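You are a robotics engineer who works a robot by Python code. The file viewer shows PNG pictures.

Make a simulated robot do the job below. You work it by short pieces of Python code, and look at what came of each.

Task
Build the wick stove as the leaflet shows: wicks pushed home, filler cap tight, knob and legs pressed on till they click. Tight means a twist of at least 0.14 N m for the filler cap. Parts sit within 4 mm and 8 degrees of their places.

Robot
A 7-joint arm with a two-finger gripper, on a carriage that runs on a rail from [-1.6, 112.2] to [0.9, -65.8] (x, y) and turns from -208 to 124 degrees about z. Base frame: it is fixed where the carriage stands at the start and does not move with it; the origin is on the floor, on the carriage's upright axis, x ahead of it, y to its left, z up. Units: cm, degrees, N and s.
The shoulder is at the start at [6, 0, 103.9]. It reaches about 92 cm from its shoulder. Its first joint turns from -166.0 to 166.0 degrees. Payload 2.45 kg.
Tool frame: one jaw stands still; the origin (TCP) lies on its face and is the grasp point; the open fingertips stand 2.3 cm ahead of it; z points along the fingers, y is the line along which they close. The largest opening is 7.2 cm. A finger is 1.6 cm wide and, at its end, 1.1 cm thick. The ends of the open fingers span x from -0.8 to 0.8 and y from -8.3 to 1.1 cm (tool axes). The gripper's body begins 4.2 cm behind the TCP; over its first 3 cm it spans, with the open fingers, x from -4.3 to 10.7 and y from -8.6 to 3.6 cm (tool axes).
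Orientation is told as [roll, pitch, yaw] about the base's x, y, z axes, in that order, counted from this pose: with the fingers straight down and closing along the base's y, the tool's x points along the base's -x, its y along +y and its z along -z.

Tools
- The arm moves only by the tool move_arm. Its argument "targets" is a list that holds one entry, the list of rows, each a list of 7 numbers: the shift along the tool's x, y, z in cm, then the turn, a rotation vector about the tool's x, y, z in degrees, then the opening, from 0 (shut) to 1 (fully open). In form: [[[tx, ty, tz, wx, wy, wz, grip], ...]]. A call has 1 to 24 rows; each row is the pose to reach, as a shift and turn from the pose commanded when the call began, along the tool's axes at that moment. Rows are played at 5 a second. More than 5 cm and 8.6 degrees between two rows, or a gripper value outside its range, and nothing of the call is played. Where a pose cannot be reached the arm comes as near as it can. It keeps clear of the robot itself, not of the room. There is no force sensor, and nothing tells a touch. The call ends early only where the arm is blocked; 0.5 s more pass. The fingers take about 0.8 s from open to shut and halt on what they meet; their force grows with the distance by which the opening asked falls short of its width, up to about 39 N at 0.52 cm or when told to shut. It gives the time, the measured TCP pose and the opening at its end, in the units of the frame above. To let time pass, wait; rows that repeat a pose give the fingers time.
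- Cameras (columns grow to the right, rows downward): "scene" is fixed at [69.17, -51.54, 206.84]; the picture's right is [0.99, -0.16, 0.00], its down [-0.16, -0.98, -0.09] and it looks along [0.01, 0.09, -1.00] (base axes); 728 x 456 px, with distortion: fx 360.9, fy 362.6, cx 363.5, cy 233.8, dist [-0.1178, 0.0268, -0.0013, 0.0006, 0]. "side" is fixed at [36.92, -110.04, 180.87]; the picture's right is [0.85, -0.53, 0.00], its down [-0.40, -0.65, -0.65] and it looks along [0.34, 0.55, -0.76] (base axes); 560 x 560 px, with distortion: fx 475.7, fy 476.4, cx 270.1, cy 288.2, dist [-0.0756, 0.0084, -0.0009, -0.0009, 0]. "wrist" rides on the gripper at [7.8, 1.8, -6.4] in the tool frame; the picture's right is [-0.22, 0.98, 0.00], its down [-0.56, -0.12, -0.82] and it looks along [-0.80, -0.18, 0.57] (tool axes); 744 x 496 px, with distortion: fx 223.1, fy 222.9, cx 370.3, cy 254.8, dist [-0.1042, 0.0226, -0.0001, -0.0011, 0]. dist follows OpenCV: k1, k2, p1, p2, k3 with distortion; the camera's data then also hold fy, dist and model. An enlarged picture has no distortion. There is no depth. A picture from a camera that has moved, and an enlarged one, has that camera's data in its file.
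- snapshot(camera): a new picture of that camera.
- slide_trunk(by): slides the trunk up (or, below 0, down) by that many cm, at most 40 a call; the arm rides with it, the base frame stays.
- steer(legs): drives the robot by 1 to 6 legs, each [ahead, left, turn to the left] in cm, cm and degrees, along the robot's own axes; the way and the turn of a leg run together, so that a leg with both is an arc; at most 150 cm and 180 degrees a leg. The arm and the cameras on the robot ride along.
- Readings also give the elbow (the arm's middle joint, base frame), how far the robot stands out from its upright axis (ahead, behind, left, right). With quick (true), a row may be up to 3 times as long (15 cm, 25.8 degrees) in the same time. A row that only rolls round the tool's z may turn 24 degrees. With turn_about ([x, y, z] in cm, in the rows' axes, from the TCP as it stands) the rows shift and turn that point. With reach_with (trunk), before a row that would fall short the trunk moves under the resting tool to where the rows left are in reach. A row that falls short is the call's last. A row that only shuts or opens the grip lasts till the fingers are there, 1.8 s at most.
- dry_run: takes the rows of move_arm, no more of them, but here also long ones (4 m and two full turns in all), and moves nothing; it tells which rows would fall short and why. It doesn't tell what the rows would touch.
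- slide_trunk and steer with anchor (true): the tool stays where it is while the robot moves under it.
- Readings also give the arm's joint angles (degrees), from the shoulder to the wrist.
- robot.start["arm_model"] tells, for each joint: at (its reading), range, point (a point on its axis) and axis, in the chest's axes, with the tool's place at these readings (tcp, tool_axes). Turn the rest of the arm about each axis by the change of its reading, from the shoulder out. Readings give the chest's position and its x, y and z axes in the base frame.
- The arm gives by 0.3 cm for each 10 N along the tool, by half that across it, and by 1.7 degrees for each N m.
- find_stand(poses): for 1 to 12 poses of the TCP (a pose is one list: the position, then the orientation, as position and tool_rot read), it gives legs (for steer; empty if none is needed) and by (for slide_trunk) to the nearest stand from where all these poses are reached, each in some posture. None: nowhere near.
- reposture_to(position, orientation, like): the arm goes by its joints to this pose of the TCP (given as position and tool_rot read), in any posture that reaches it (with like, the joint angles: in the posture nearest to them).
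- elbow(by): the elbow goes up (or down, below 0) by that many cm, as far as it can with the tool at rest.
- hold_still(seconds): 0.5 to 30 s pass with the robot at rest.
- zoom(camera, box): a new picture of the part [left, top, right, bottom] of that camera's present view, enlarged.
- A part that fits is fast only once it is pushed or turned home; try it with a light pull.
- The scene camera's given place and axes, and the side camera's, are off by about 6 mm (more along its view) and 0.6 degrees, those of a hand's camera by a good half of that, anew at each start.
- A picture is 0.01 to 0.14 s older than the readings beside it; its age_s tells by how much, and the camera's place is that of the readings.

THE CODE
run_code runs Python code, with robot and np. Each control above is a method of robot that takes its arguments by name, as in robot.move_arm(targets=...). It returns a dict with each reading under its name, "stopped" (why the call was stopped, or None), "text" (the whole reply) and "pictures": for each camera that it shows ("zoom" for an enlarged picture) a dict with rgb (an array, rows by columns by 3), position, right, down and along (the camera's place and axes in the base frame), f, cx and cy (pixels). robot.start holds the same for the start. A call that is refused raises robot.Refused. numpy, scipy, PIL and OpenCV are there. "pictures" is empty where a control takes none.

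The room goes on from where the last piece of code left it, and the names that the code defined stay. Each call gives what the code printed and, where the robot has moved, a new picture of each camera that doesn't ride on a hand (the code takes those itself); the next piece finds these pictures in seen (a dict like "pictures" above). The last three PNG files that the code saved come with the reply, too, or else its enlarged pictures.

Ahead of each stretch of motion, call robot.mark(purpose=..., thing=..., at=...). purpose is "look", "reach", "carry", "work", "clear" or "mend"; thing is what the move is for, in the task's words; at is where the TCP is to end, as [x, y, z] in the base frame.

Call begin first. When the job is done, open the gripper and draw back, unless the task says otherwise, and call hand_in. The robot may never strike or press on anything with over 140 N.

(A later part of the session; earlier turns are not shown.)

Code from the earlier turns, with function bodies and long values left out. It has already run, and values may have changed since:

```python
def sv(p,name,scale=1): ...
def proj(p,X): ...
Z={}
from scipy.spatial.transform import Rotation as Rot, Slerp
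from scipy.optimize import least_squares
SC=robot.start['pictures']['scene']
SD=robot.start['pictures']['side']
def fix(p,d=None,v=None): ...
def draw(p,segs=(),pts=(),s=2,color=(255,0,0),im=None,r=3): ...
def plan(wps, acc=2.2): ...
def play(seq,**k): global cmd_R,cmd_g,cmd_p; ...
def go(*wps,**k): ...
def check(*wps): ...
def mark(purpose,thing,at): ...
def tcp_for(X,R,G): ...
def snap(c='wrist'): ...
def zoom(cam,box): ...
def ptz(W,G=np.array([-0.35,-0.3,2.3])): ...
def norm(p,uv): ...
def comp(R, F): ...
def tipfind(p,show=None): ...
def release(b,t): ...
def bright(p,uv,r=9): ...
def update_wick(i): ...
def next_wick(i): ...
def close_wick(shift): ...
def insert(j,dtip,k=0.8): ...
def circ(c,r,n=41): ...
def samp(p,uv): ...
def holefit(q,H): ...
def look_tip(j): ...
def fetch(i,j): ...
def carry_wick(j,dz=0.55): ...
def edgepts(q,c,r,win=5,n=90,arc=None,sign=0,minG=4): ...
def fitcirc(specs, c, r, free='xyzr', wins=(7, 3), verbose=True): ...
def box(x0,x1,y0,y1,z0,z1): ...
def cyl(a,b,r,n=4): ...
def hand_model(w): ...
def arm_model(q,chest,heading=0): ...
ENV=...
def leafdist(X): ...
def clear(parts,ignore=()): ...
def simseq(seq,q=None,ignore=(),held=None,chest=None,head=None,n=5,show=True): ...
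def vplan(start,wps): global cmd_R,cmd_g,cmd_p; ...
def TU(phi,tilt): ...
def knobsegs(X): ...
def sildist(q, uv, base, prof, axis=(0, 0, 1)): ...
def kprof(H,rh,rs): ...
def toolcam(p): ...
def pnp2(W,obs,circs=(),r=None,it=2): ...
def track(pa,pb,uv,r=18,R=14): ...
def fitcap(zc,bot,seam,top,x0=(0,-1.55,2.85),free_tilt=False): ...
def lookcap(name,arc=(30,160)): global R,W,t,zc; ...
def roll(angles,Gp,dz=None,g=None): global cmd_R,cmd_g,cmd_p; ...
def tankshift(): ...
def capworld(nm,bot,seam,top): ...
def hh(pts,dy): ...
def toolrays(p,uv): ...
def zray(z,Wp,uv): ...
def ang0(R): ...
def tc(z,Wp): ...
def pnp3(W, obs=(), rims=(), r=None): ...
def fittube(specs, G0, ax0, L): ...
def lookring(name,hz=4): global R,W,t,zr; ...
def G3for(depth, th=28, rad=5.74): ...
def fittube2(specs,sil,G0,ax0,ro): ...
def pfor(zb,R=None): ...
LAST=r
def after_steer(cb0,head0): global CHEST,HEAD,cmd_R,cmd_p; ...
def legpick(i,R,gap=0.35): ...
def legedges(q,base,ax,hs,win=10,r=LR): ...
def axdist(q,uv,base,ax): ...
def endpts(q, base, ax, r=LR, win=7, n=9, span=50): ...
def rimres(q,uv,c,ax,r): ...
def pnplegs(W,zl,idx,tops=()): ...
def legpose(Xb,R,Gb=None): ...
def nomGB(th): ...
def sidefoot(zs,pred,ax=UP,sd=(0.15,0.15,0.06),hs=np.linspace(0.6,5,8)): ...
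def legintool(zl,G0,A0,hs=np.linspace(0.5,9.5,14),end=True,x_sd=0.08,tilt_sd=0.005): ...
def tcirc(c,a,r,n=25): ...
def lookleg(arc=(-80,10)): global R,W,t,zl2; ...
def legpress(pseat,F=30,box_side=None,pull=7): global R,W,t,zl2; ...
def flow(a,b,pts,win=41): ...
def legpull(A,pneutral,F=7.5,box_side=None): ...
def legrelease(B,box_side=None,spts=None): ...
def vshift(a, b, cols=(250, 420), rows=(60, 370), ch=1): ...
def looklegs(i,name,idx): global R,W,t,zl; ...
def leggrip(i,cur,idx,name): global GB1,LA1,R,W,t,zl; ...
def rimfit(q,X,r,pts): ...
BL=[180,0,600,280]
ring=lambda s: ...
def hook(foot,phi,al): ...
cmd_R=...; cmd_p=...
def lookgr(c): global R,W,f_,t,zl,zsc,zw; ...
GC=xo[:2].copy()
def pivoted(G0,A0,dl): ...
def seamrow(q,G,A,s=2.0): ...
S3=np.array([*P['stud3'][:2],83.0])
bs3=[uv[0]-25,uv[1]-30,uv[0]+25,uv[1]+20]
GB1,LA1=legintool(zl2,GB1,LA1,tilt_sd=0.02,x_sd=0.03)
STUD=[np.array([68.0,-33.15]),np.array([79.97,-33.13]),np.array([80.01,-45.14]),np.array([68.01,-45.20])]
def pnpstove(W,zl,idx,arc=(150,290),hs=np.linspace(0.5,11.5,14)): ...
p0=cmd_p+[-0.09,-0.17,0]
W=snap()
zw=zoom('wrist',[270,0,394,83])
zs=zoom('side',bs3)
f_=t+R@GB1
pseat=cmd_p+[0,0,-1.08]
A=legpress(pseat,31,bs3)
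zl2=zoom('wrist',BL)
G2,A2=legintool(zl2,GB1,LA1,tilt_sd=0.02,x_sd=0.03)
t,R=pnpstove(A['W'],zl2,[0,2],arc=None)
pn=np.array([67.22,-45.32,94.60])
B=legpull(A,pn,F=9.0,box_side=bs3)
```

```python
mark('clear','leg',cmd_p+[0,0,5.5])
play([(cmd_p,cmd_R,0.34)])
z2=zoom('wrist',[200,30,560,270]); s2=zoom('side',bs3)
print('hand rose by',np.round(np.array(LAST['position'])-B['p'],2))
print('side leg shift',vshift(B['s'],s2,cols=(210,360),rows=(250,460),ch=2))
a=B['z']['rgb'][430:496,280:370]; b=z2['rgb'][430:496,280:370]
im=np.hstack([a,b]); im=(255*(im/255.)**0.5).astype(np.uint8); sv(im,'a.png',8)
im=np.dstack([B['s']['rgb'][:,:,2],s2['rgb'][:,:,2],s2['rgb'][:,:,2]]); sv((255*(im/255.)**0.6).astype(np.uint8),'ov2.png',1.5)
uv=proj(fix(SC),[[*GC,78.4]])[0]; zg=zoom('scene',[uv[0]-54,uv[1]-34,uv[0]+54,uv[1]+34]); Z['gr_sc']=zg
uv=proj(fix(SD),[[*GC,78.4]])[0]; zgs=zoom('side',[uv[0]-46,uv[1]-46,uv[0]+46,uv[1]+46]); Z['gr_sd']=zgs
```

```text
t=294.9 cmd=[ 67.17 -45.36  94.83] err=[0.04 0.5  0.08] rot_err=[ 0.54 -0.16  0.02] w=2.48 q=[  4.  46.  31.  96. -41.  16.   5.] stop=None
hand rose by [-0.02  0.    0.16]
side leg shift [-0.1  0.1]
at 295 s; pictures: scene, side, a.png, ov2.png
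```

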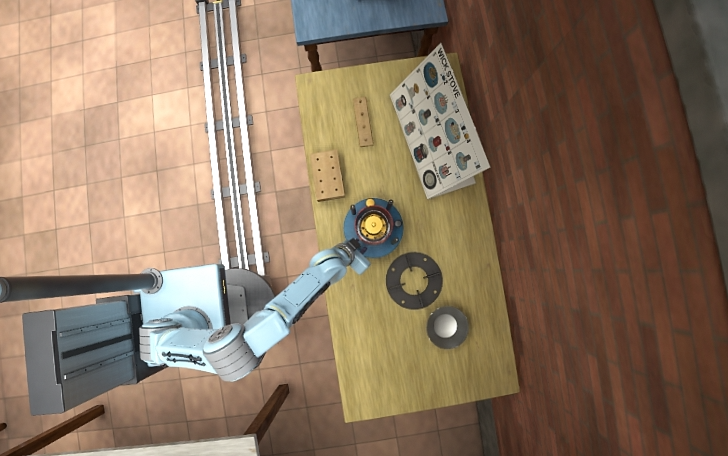

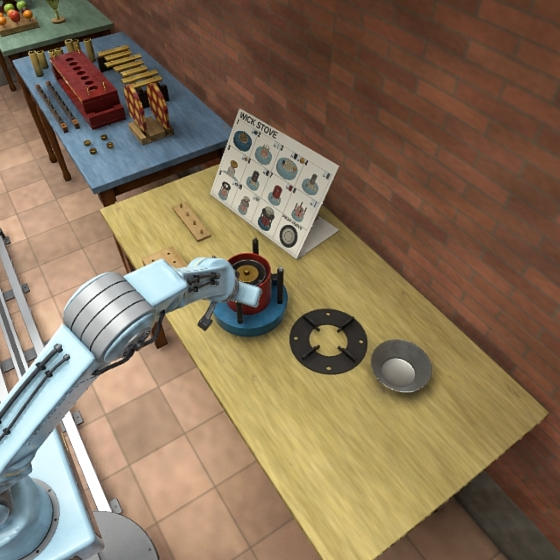

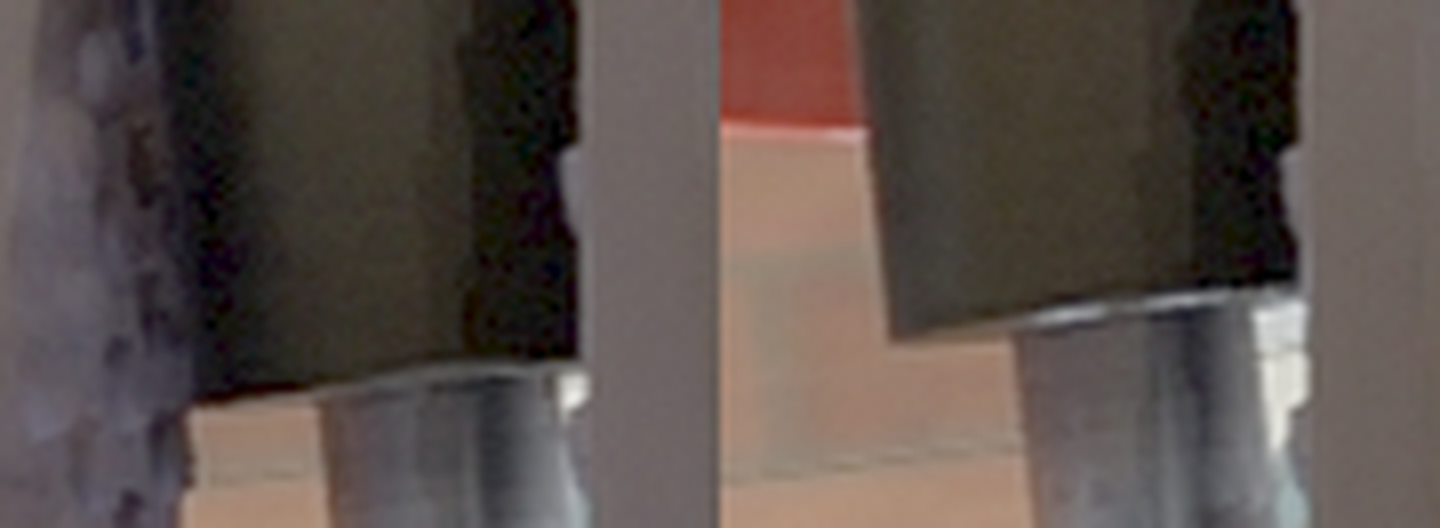

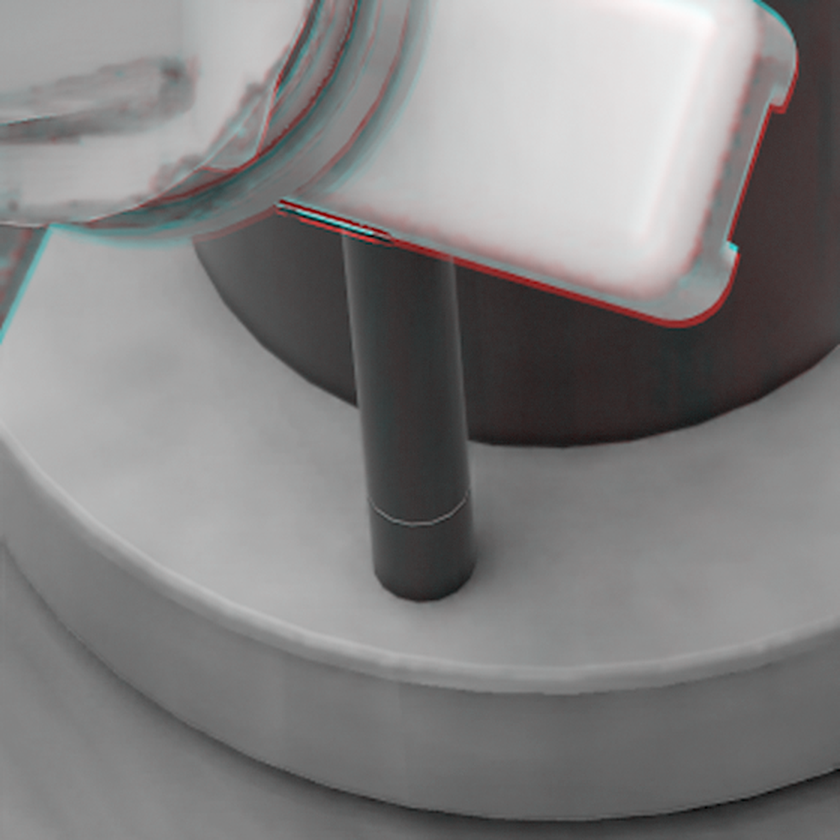

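```python
ENV.pop('stud3'); ENV['legS3']=(68.01,-45.18,0.78,83,96.7)
xo=fitcirc([(zg,),(zgs,(0,70)),(zgs,(180,300))],[*GC,78.4],10.2,'xy'); GC=xo[:2].copy()
HH=[]
for k in range(4):
    a=np.radians(51.8+90*k); c=GC+8.5*np.array([np.cos(a),np.sin(a)])
    x=fitcirc([(zg,)],[*c,78.35],0.5,'xyr',wins=(7,4,3)); HH.append(x)
HH=np.array(HH); v=HH[:,:2]-HH[:,:2].mean(0); print(HH[:,:2].mean(0),np.linalg.norm(v,axis=1),np.degrees(np.arctan2(v[:,1],v[:,0]))%90-45)
GA=np.mean(np.degrees(np.arctan2(v[:,1],v[:,0]))%90-45)
def grate_model(r0=5.2,r1=9.6,zt=1.98,zs=0.98,w=0.3,rs=3.4,zp=0.38):
    segs=[circ([0,0,zp],10.2),circ([0,0,0],10.2),circ([0,0,zp],4.96)]
    for k in range(4):
        Rz=Rot.from_euler('z',90*k,degrees=True).as_matrix()
        segs.append(circ([6.01,6.01,zp],0.5)@Rz.T)
        for (a,b,z) in ((r0,r1,zt),(rs,r0,zs),(rs,r1,zp)):
            segs.append(np.array([[a,-w,z],[b,-w,z],[b,w,z],[a,w,z],[a,-w,z]])@Rz.T)
    return segs
def gr_segs(c,R,**k): return [s@R.T+c for s in grate_model(**k)]
RZ=lambda a: Rot.from_euler('z',a,degrees=True).as_matrix()
for nm,p in (('a.png',zg),('b.png',zgs)):
    q=dict(fix(p)); q['rgb']=(255*(p['rgb']/255.)**0.6).astype(np.uint8)
    sv(draw(q,gr_segs(np.array([*GC,78.02]),RZ(GA)),[],s=2,color=(0,255,255)),nm)
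```

```text
circle [ 85.96 -59.38  78.4   10.2 ] n 270 mad 0.026
circle [ 91.03 -52.48  78.35   0.42] n 90 mad 0.017
circle [ 79.16 -54.29  78.35   0.43] n 90 mad 0.025
circle [ 81.04 -66.18  78.35   0.46] n 90 mad 0.022
circle [ 92.84 -64.33  78.35   0.49] n 90 mad 0.013
[ 86.02 -59.32] [8.48 8.51 8.48 8.47] [8.75 8.76 9.01 8.73]
at 295 s; pictures: a.png, b.png
```

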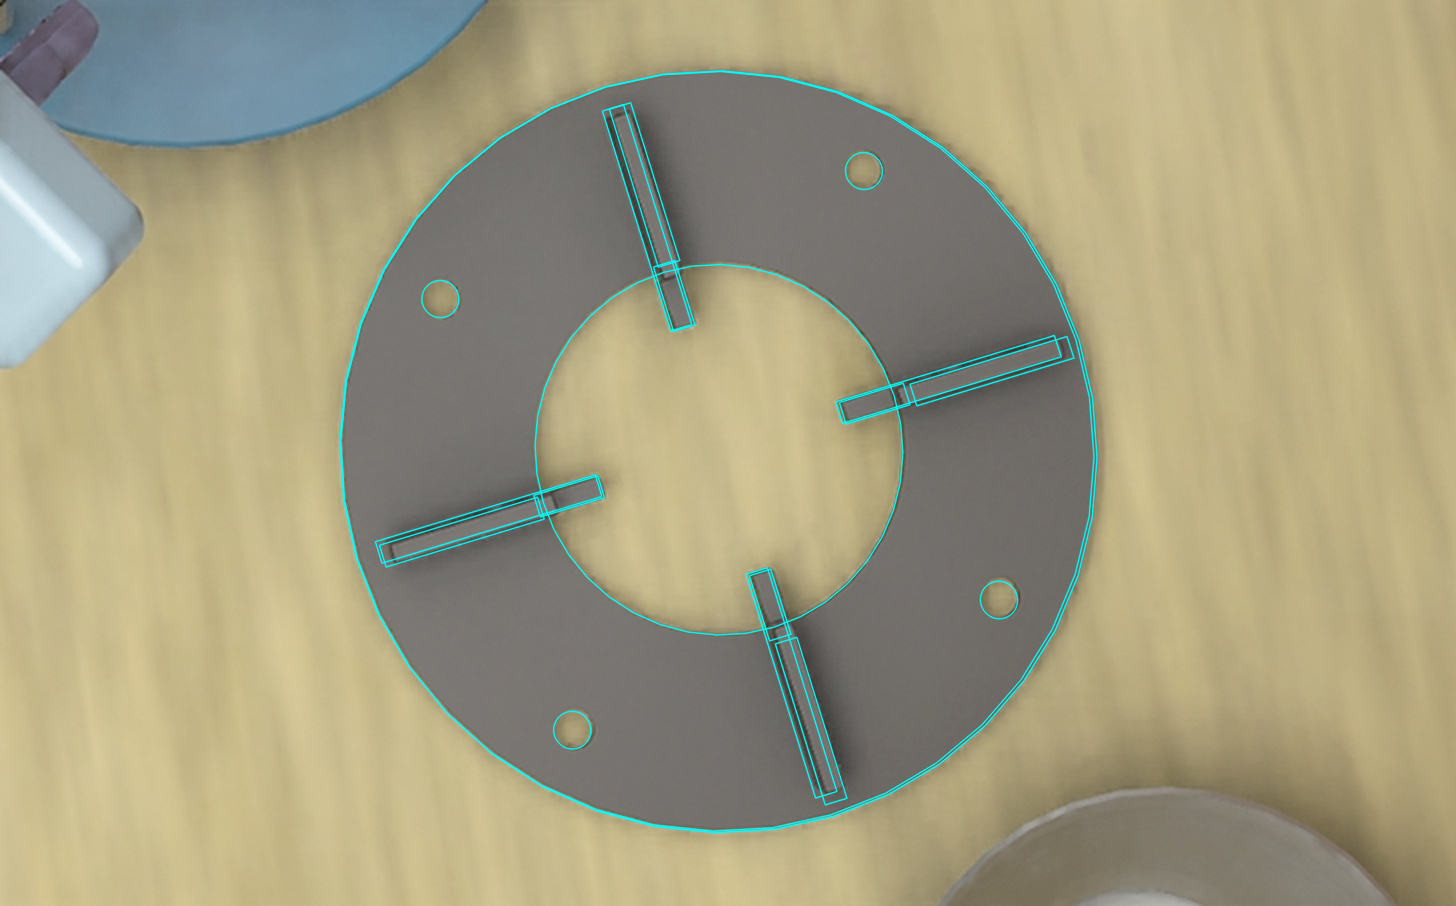

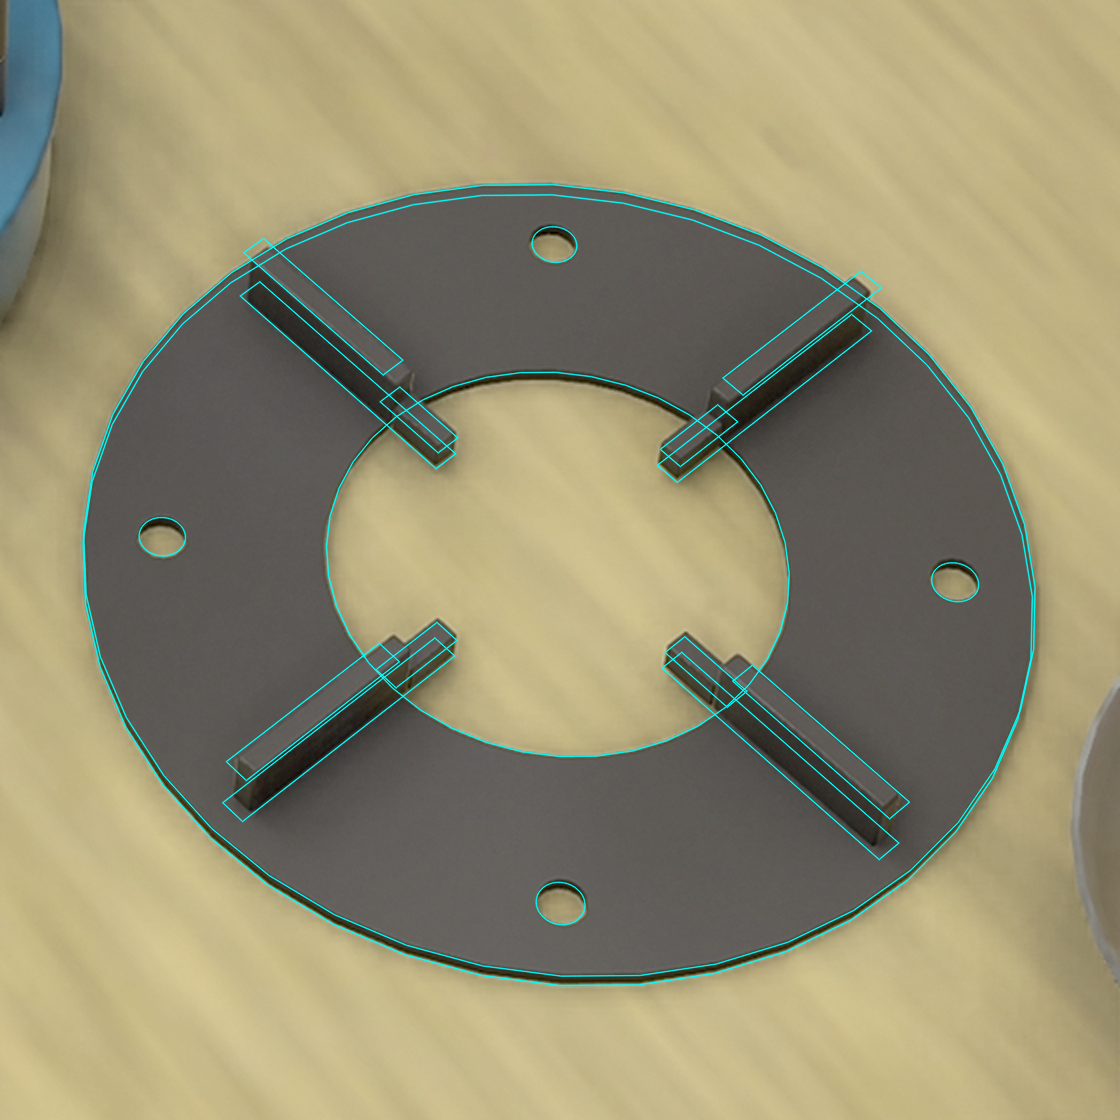

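```python
GC=np.array([85.99,-59.35]); GA=8.8
GK=dict(r0=4.8,r1=9.2,zt=2.0,zs=1.0,rs=3.35,zp=0.4)
q=dict(fix(zgs)); q['rgb']=(255*(zgs['rgb']/255.)**0.6).astype(np.uint8)
sv(draw(q,gr_segs(np.array([*GC,78.02]),RZ(GA),**GK),[],s=2,color=(0,255,255)),'b.png')
THG=27; RG=TU(GA,THG); PADG=np.array([0,0,1.99])
rin=np.array([*GC,78.02])+RZ(GA)@[0,-4.8,1.58]
pgr=tcp_for(rin,RG,PADG); print('tcp at grip',pgr)
off=np.array([-0.08,0.5,0.12])
pa=pgr+RG@[0,0.5,0]-off+[0,0,0.45]
p1=cmd_p+cmd_R@[0,0.25,0]
w=[dict(p=p1+[0,0,0.6],v=1.5,b=0.3),dict(p=p1+[-0.5,-0.5,6.0],v=3.5,b=1.5),dict(p=[76,-59,97],b=5),dict(p=pa+[-1.2,0,4.5],R=RG,g=0.77,v=4,b=1.5),dict(p=pa,v=1.8)]
seq=plan(w); qq=simseq(seq[2:],ignore=(('fixed','grate'),('moving','grate')),n=8); check(*w)
for s in seq: print(np.round(s[0],1),round(s[2],2),end='; ')
print()
pst=tcp_for(np.array([73.99,-39.16,95.5])+RZ(0.2)@[0,-4.8,1.58],TU(0.2,THG),PADG); print(pst)
simseq([(pgr+[-3,0,8],RG,0.6),(pgr+[-6,0,20],RG,0.6),(pst+[0,0,3],TU(0.2,THG),0.6),(pst,TU(0.2,THG),0.77)],q=qq,n=6)
```

```text
tcp at grip [ 85.83 -64.23  81.37]
 rows 12 ikerr 0.00 q_end [  8.  78.  28.  42. -44.  44.  -7.] q4min 42 q7 -20..-3 | moving/pan 1.2@11, fixed/table 1.3@11, moving/table 1.3@11, fixed/legS3 1.3@0, cam/grate 2.5@11, moving/legS3 3.7@0, body/pan 4.1@11, cam/table 4.2@11
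14 rows; every row is in reach
[ 66.9 -45.3  96.4] 0.34; [ 66.6 -45.5  99.5] 0.34; [ 67.8 -47.4 100.3] 0.34; [ 70.2 -50.9  99.3] 0.34; [ 72.6 -54.3  98.4] 0.34; [ 75.  -57.4  97.1] 0.35; [ 77.2 -59.5  95.4] 0.41; [ 79.1 -60.9  93.1] 0.5; [ 81.1 -62.1  90.6] 0.59; [ 83.1 -63.3  88.2] 0.69; [ 84.5 -64.1  86.2] 0.76; [ 85.  -64.2  84.7] 0.77; [ 85.5 -64.2  83.1] 0.77; [ 85.8 -64.2  81.7] 0.77; 
[ 73.1  -43.96  98.85]
 rows 4 ikerr 0.00 q_end [-11.  48.  17.  75. -48.  43.  34.] q4min 58 q7 -5..34 | fixed/tube3 2.9@3, fixed/tube2 3.9@3, fixed/legS3 4.1@3, fixed/sprk 4.1@3, fixed/spr 4.2@3, fixed/legS2 4.5@3
at 295 s; pictures: scene, side, b.png
```

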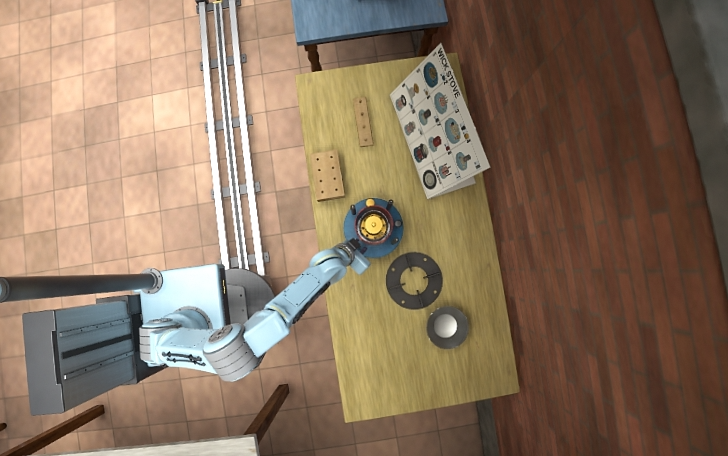

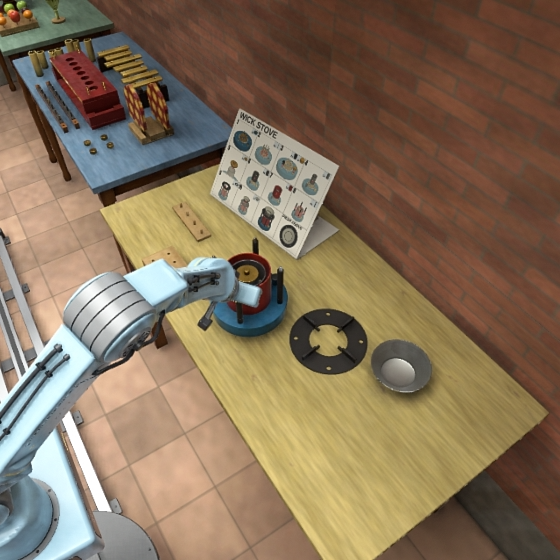

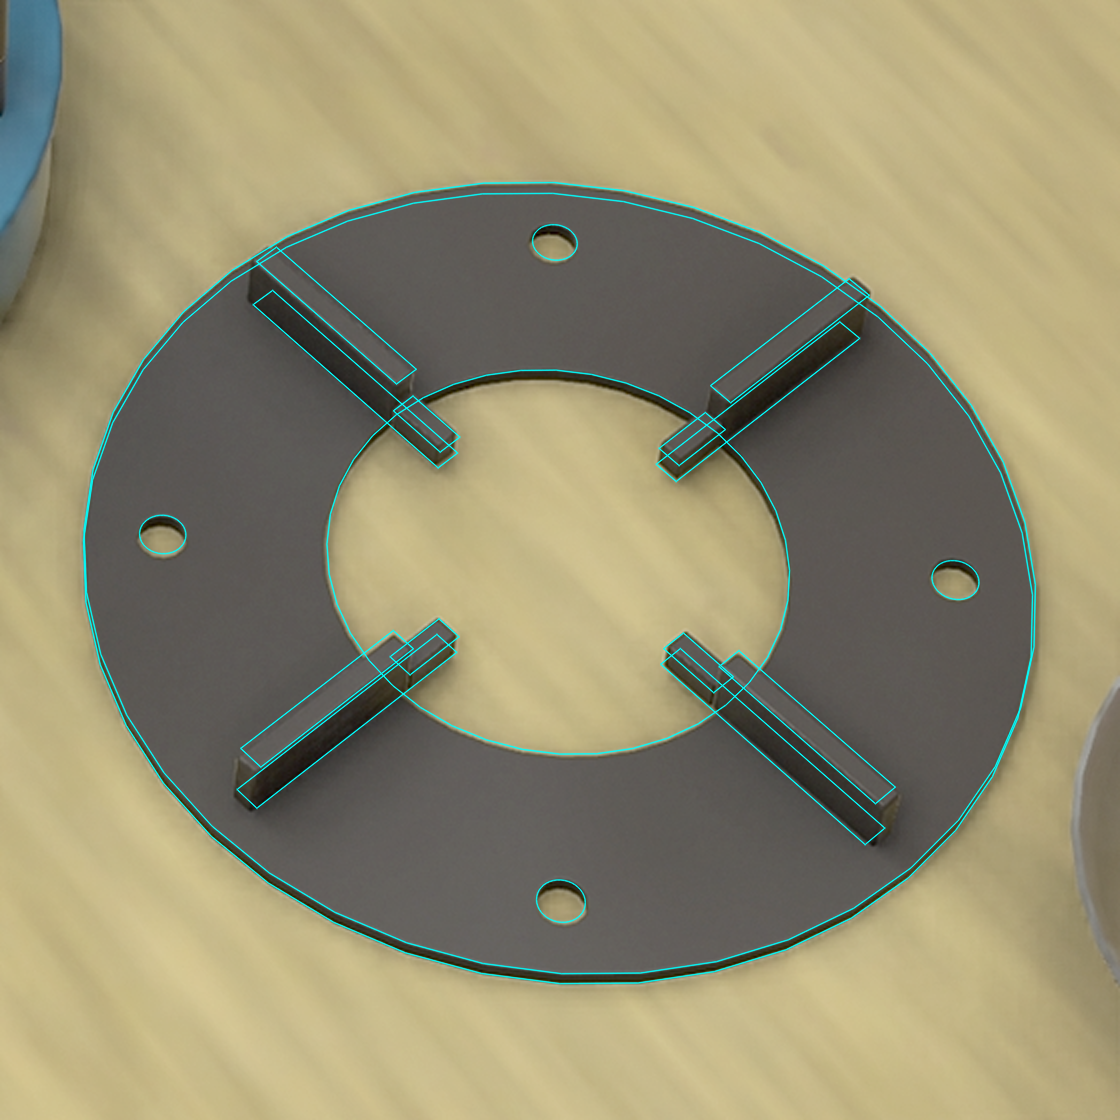

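```python
GK['r1']=9.4
w=[dict(p=p1+[0,0,0.6],v=1.5,b=0.3),dict(p=p1+[-1.6,-1.2,6.6],v=3.5,b=1.5),dict(p=[75,-59,97],b=5),dict(p=pa+[-1.2,0,4.5],R=RG,g=0.79,v=4,b=1.5),dict(p=pa,v=1.8)]
seq=plan(w); qq=simseq(seq[2:],ignore=(('fixed','grate'),('moving','grate')),n=6)
play(seq[:2]); mark('reach','grate',pgr); play(seq[2:])
W=snap(); zl=zoom('wrist',[190,110,490,310]); Z['grA']=zl; Z['grAW']=W
uv=proj(fix(SD),[rin+[0.3,-2,1]])[0]; bsg=[uv[0]-25,uv[1]-25,uv[0]+25,uv[1]+25]; zs=zoom('side',bsg)
t,R=pnp2(W,[],[])
q=dict(fix(zl)); q['rgb']=(255*(zl['rgb']/255.)**0.6).astype(np.uint8)
sg=gr_segs(np.array([*GC,78.02]),RZ(GA),**GK); sg=[s for s in sg if ((s-q['position'])@q['along']).min()>1]
sv(draw(q,sg,[],s=2,color=(0,255,255)),'a.png'); sv((255*(zs['rgb']/255.)**0.6).astype(np.uint8),'b.png',1.5); sv(W,'c.png',1.5)
```

```text
rows 12 ikerr 0.00 q_end [  8.  78.  27.  42. -43.  44.  -7.] q4min 42 q7 -19..-2 | moving/pan 1.1@11, fixed/table 1.3@11, moving/table 1.3@11, fixed/legS3 2.5@0, cam/grate 2.5@11, moving/legS3 3.6@0
t=296.3 cmd=[ 65.96 -45.95  99.42] err=[-0.05  0.48  0.02] rot_err=[ 0.54 -0.16  0.02] w=2.48 q=[  9.  41.  37.  98. -41.  22.   2.] stop=None
t=299.7 cmd=[ 85.84 -64.24  81.7 ] err=[0.02 0.54 0.03] rot_err=[ 0.44  0.07 -0.27] w=5.71 q=[  8.  78.  28.  42. -44.  44.  -6.] stop=None
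pnp rms=nan sd [0.07 0.07 0.07 0.09 0.09 0.09] true-cmd [0.   0.56 0.01] rot [ 0.45  0.03 -0.24]
at 300 s; pictures: scene, side, a.png, b.png, c.png
```

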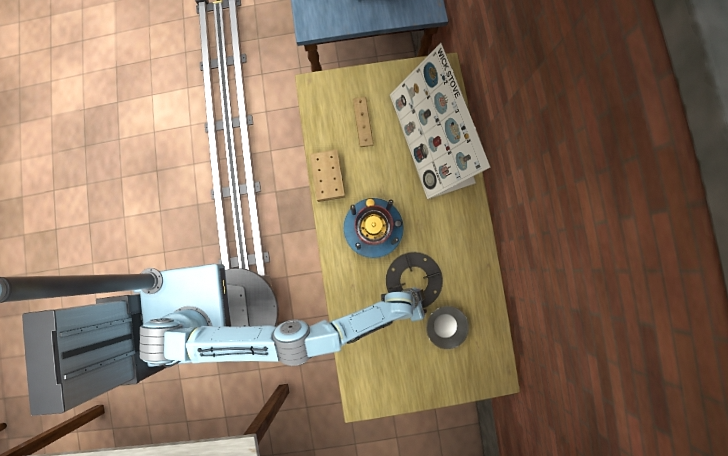

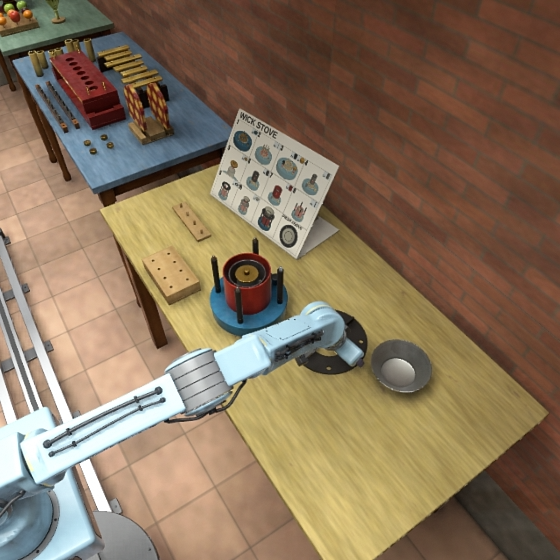

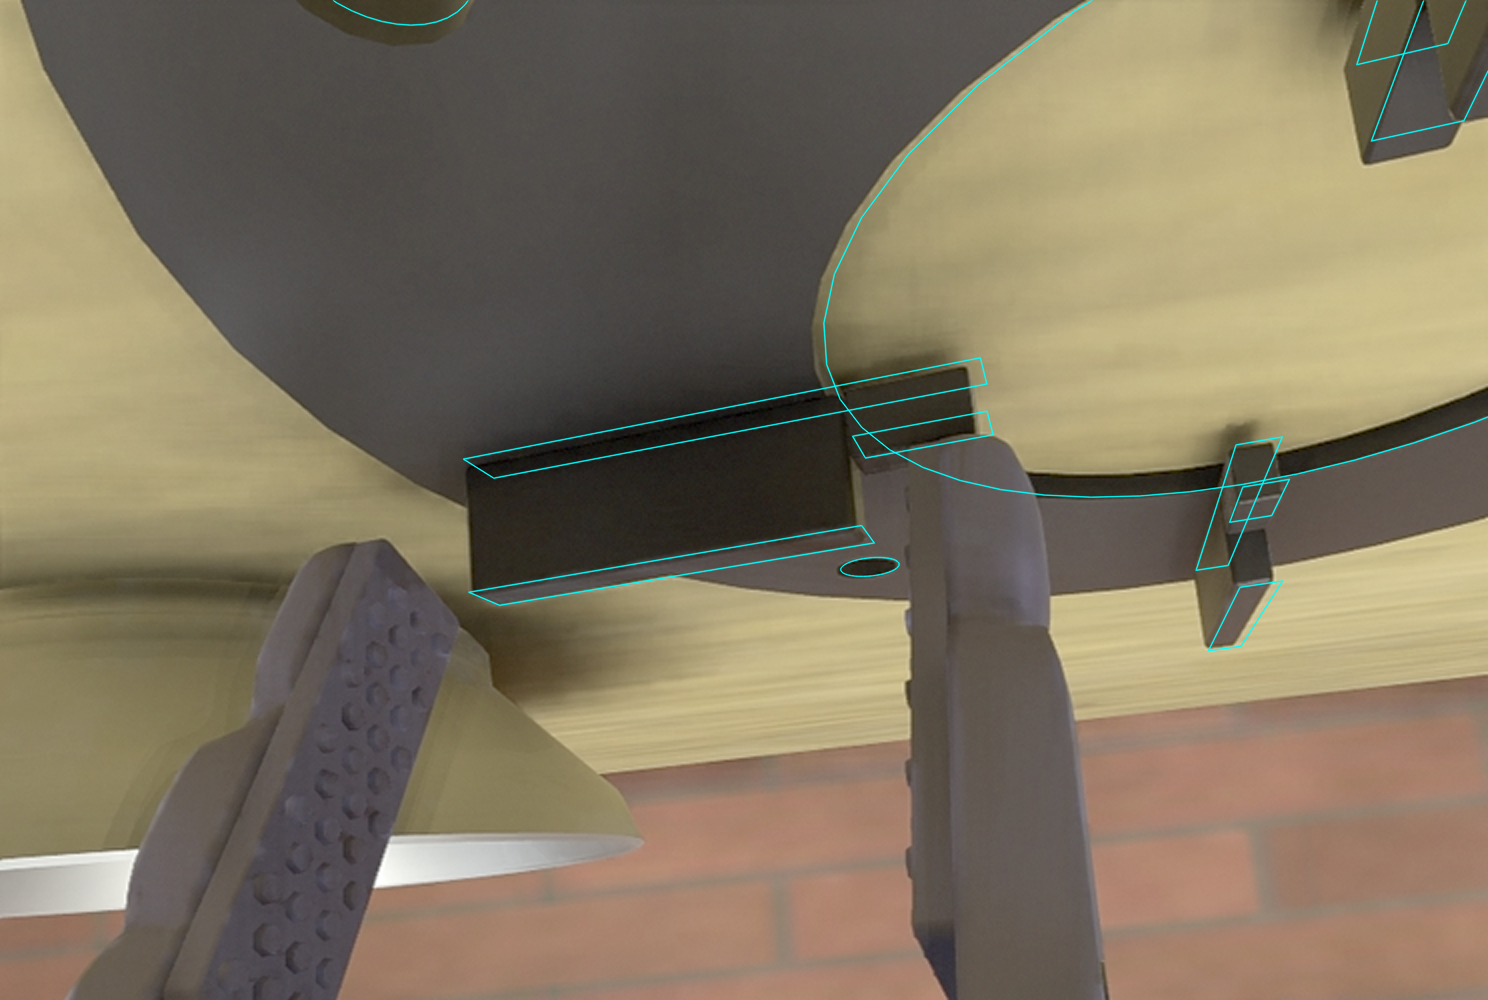

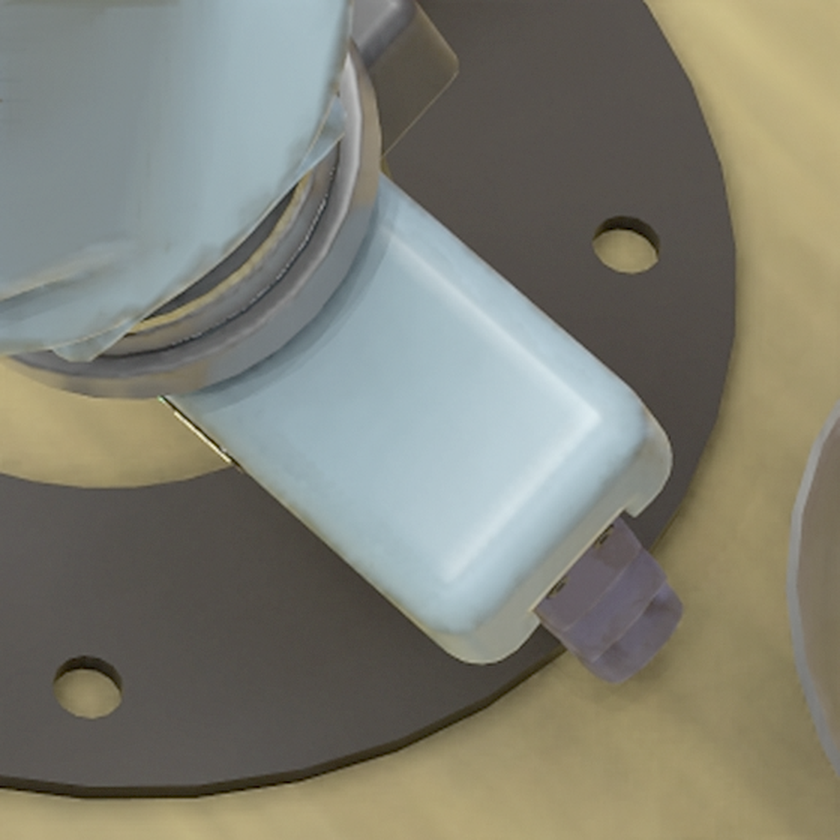

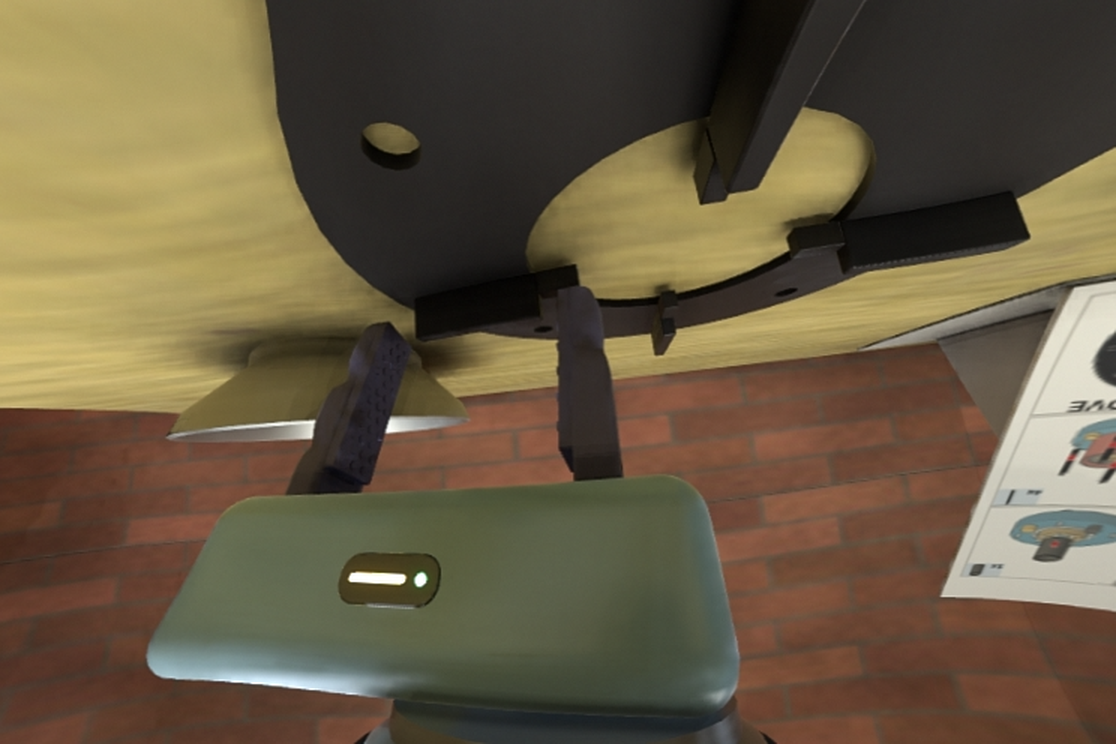

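```python
def gpts(k):
    r0,r1,zt,zs_,rs=k
    return np.array([[-.3,-r1,.4],[-.3,-r1,zt],[-.3,-r0,zt],[-.3,-rs,.4],[-rs,-.3,zs_],[-rs,-.3,.4],[-rs,.3,zs_],[rs,-.3,.4],[rs,.3,.4],[r0,-.3,zt],[r0,.3,zt],[r1,-.3,zt],[6.01,-6.01,.4]]),np.array([[-6.01,-6.01,.4],[6.01,6.01,.4],[-.3,r1,.4],[-.3,r1,zt]])
uz=np.array([[468,467],[472,592],[857,524],[967,366],[1365,164],[1344,69],[1450,148],[1233,445],[1275,441],[1236,585],[1272,580],[1208,650],[868,567]])/2-0.25
uw=np.array([[391,146],[786,292],[1011,192],[1030,238]])/1.5-0.17
c0=R.T@(np.array([*GC,78.02])-t); R0=R.T@RZ(GA); k0=np.array([4.8,9.4,2.0,1.0,3.35])
qz,qw=toolcam(zl),toolcam(W)
def f(x):
    Rg=Rot.from_rotvec(np.radians(x[3:6])).as_matrix()@R0; c=c0+x[:3]; a,b=gpts(k0+x[6:])
    return np.concatenate([x[:3]/0.15,x[3:6]/0.25,x[6:]/[.1,.1,.05,.1,.1],(proj(qz,a@Rg.T+c)-uz).ravel()/1.2,(proj(qw,b@Rg.T+c)-uw).ravel()/1.0])
s=least_squares(f,np.zeros(11),loss='soft_l1'); x=s.x; print(x[:6],k0+x[6:],np.round(s.fun[11:],1))
RGT=Rot.from_rotvec(np.radians(x[3:6])).as_matrix()@R0; CGT=c0+x[:3]; kk=k0+x[6:]
for nm,X in (('inner face z1.58',[0,-kk[0],1.58]),('step top near',[-.3,-kk[0],kk[3]]),('step top far',[.3,-kk[0],kk[3]]),('rib top',[0,-kk[0],kk[2]]),('outer',[0,-kk[1],1.58])): print(nm,RGT@X+CGT)
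uv=proj(fix(SC),[[74,-39.2,96]])[0]; zp=zoom('scene',[uv[0]-54,uv[1]-34,uv[0]+54,uv[1]+34]); Z['pins_sc']=zp
uv=proj(fix(SD),[[74,-39.2,93]])[0]; zps=zoom('side',[uv[0]-46,uv[1]-46,uv[0]+46,uv[1]+46]); Z['pins_sd']=zps
for nm,p in (('a.png',zp),('b.png',zps)):
    q=dict(fix(p)); q['rgb']=(255*(p['rgb']/255.)**0.6).astype(np.uint8)
    sv(draw(q,[circ([*s_,95.5],0.78) for s_ in STUD],[[*s_,96.63] for s_ in STUD],s=2,color=(0,255,255)),nm)
```

```text
[-0.05 -0.08  0.02  0.05  0.01 -0.11] [4.78 9.31 1.96 1.16 3.4 ] [-0.3 -1.8  0.4 -0.2  0.   0.6  0.8 -1.  -1.2  0.6 -0.2  0.   1.8 -1.1 -1.7  1.7 -0.1 -0.  -0.9  0.4  1.8 -0.2 -1.5 -0.6 -0.7  1.   0.7  1.1  0.1  0.7  0.3
 -1.8  0.1  0.5]
inner face z1.58 [ 0.17 -0.62  2.26]
step top near [ 0.63 -0.62  2.5 ]
step top far [ 0.1  -0.62  2.77]
rib top [ 0.   -0.61  1.92]
outer [ 0.13 -5.14  2.23]
at 300 s; pictures: a.png, b.png
```

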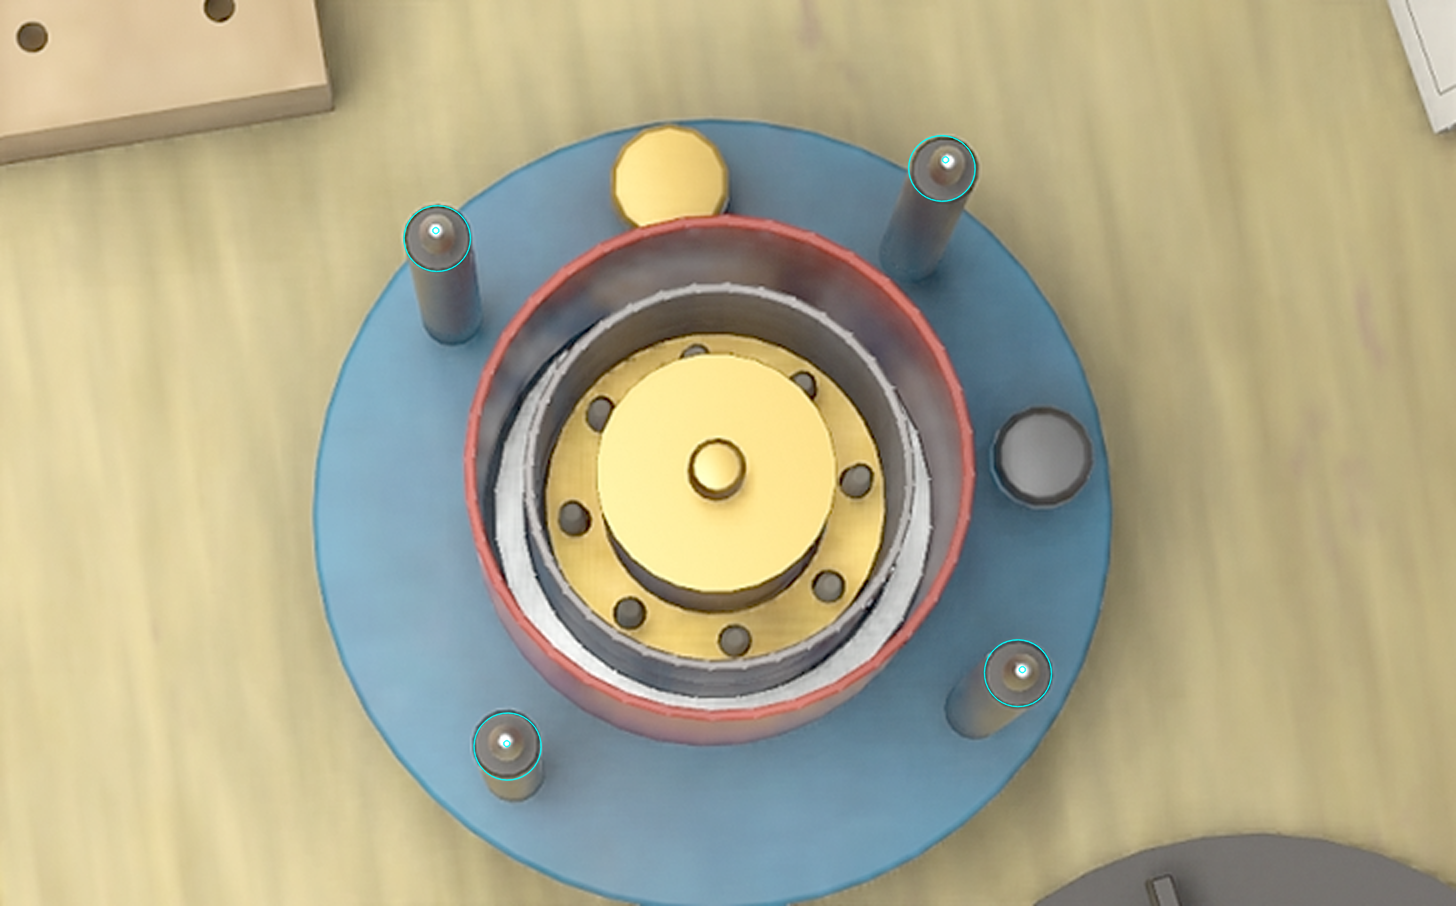

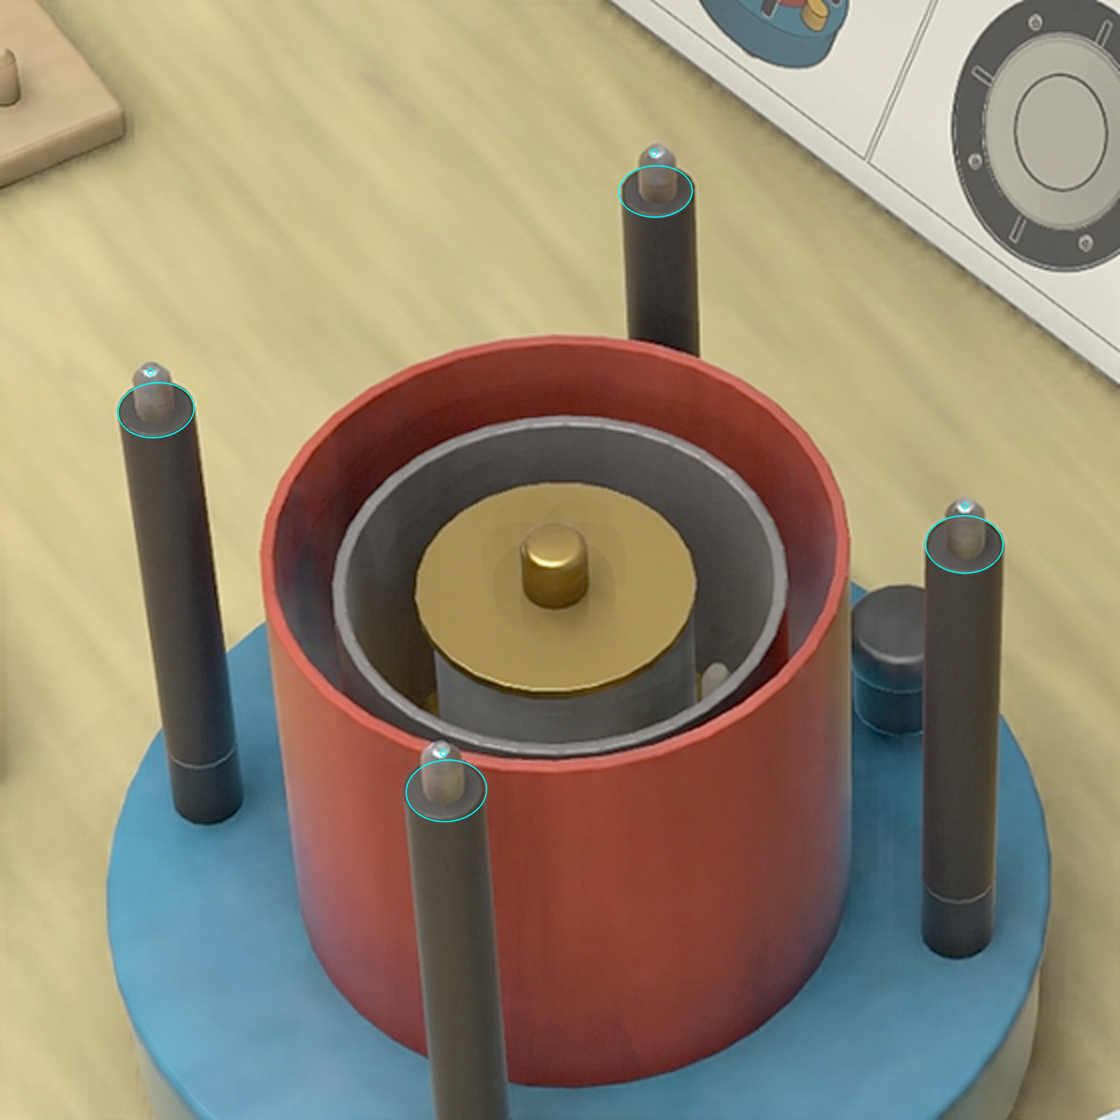

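```python
GK=dict(r0=4.8,r1=9.33,zt=2.0,zs=1.18,rs=3.4,zp=0.4)
pg=cmd_p+cmd_R@[0.10,-0.60,0.22]
play([(pg,cmd_R,0.70),(pg,cmd_R,0.0),(pg,cmd_R,0.0)])
W=snap(); zl=zoom('wrist',[190,110,490,310]); Z['grB']=zl; Z['grBW']=W
sv((255*(zl['rgb']/255.)**0.5).astype(np.uint8),'a.png',2); sv((255*(W['rgb']/255.)**0.5).astype(np.uint8),'c.png',2)
```

```text
t=300.7 cmd=[ 85.94 -64.83  81.46] err=[-0.02  0.65  0.13] rot_err=[-3.21 26.76 -0.36] w=4.58 q=[  8.  79.  28.  41. -44.  44.  -7.] stop=None
at 301 s; pictures: scene, side, a.png, c.png
```

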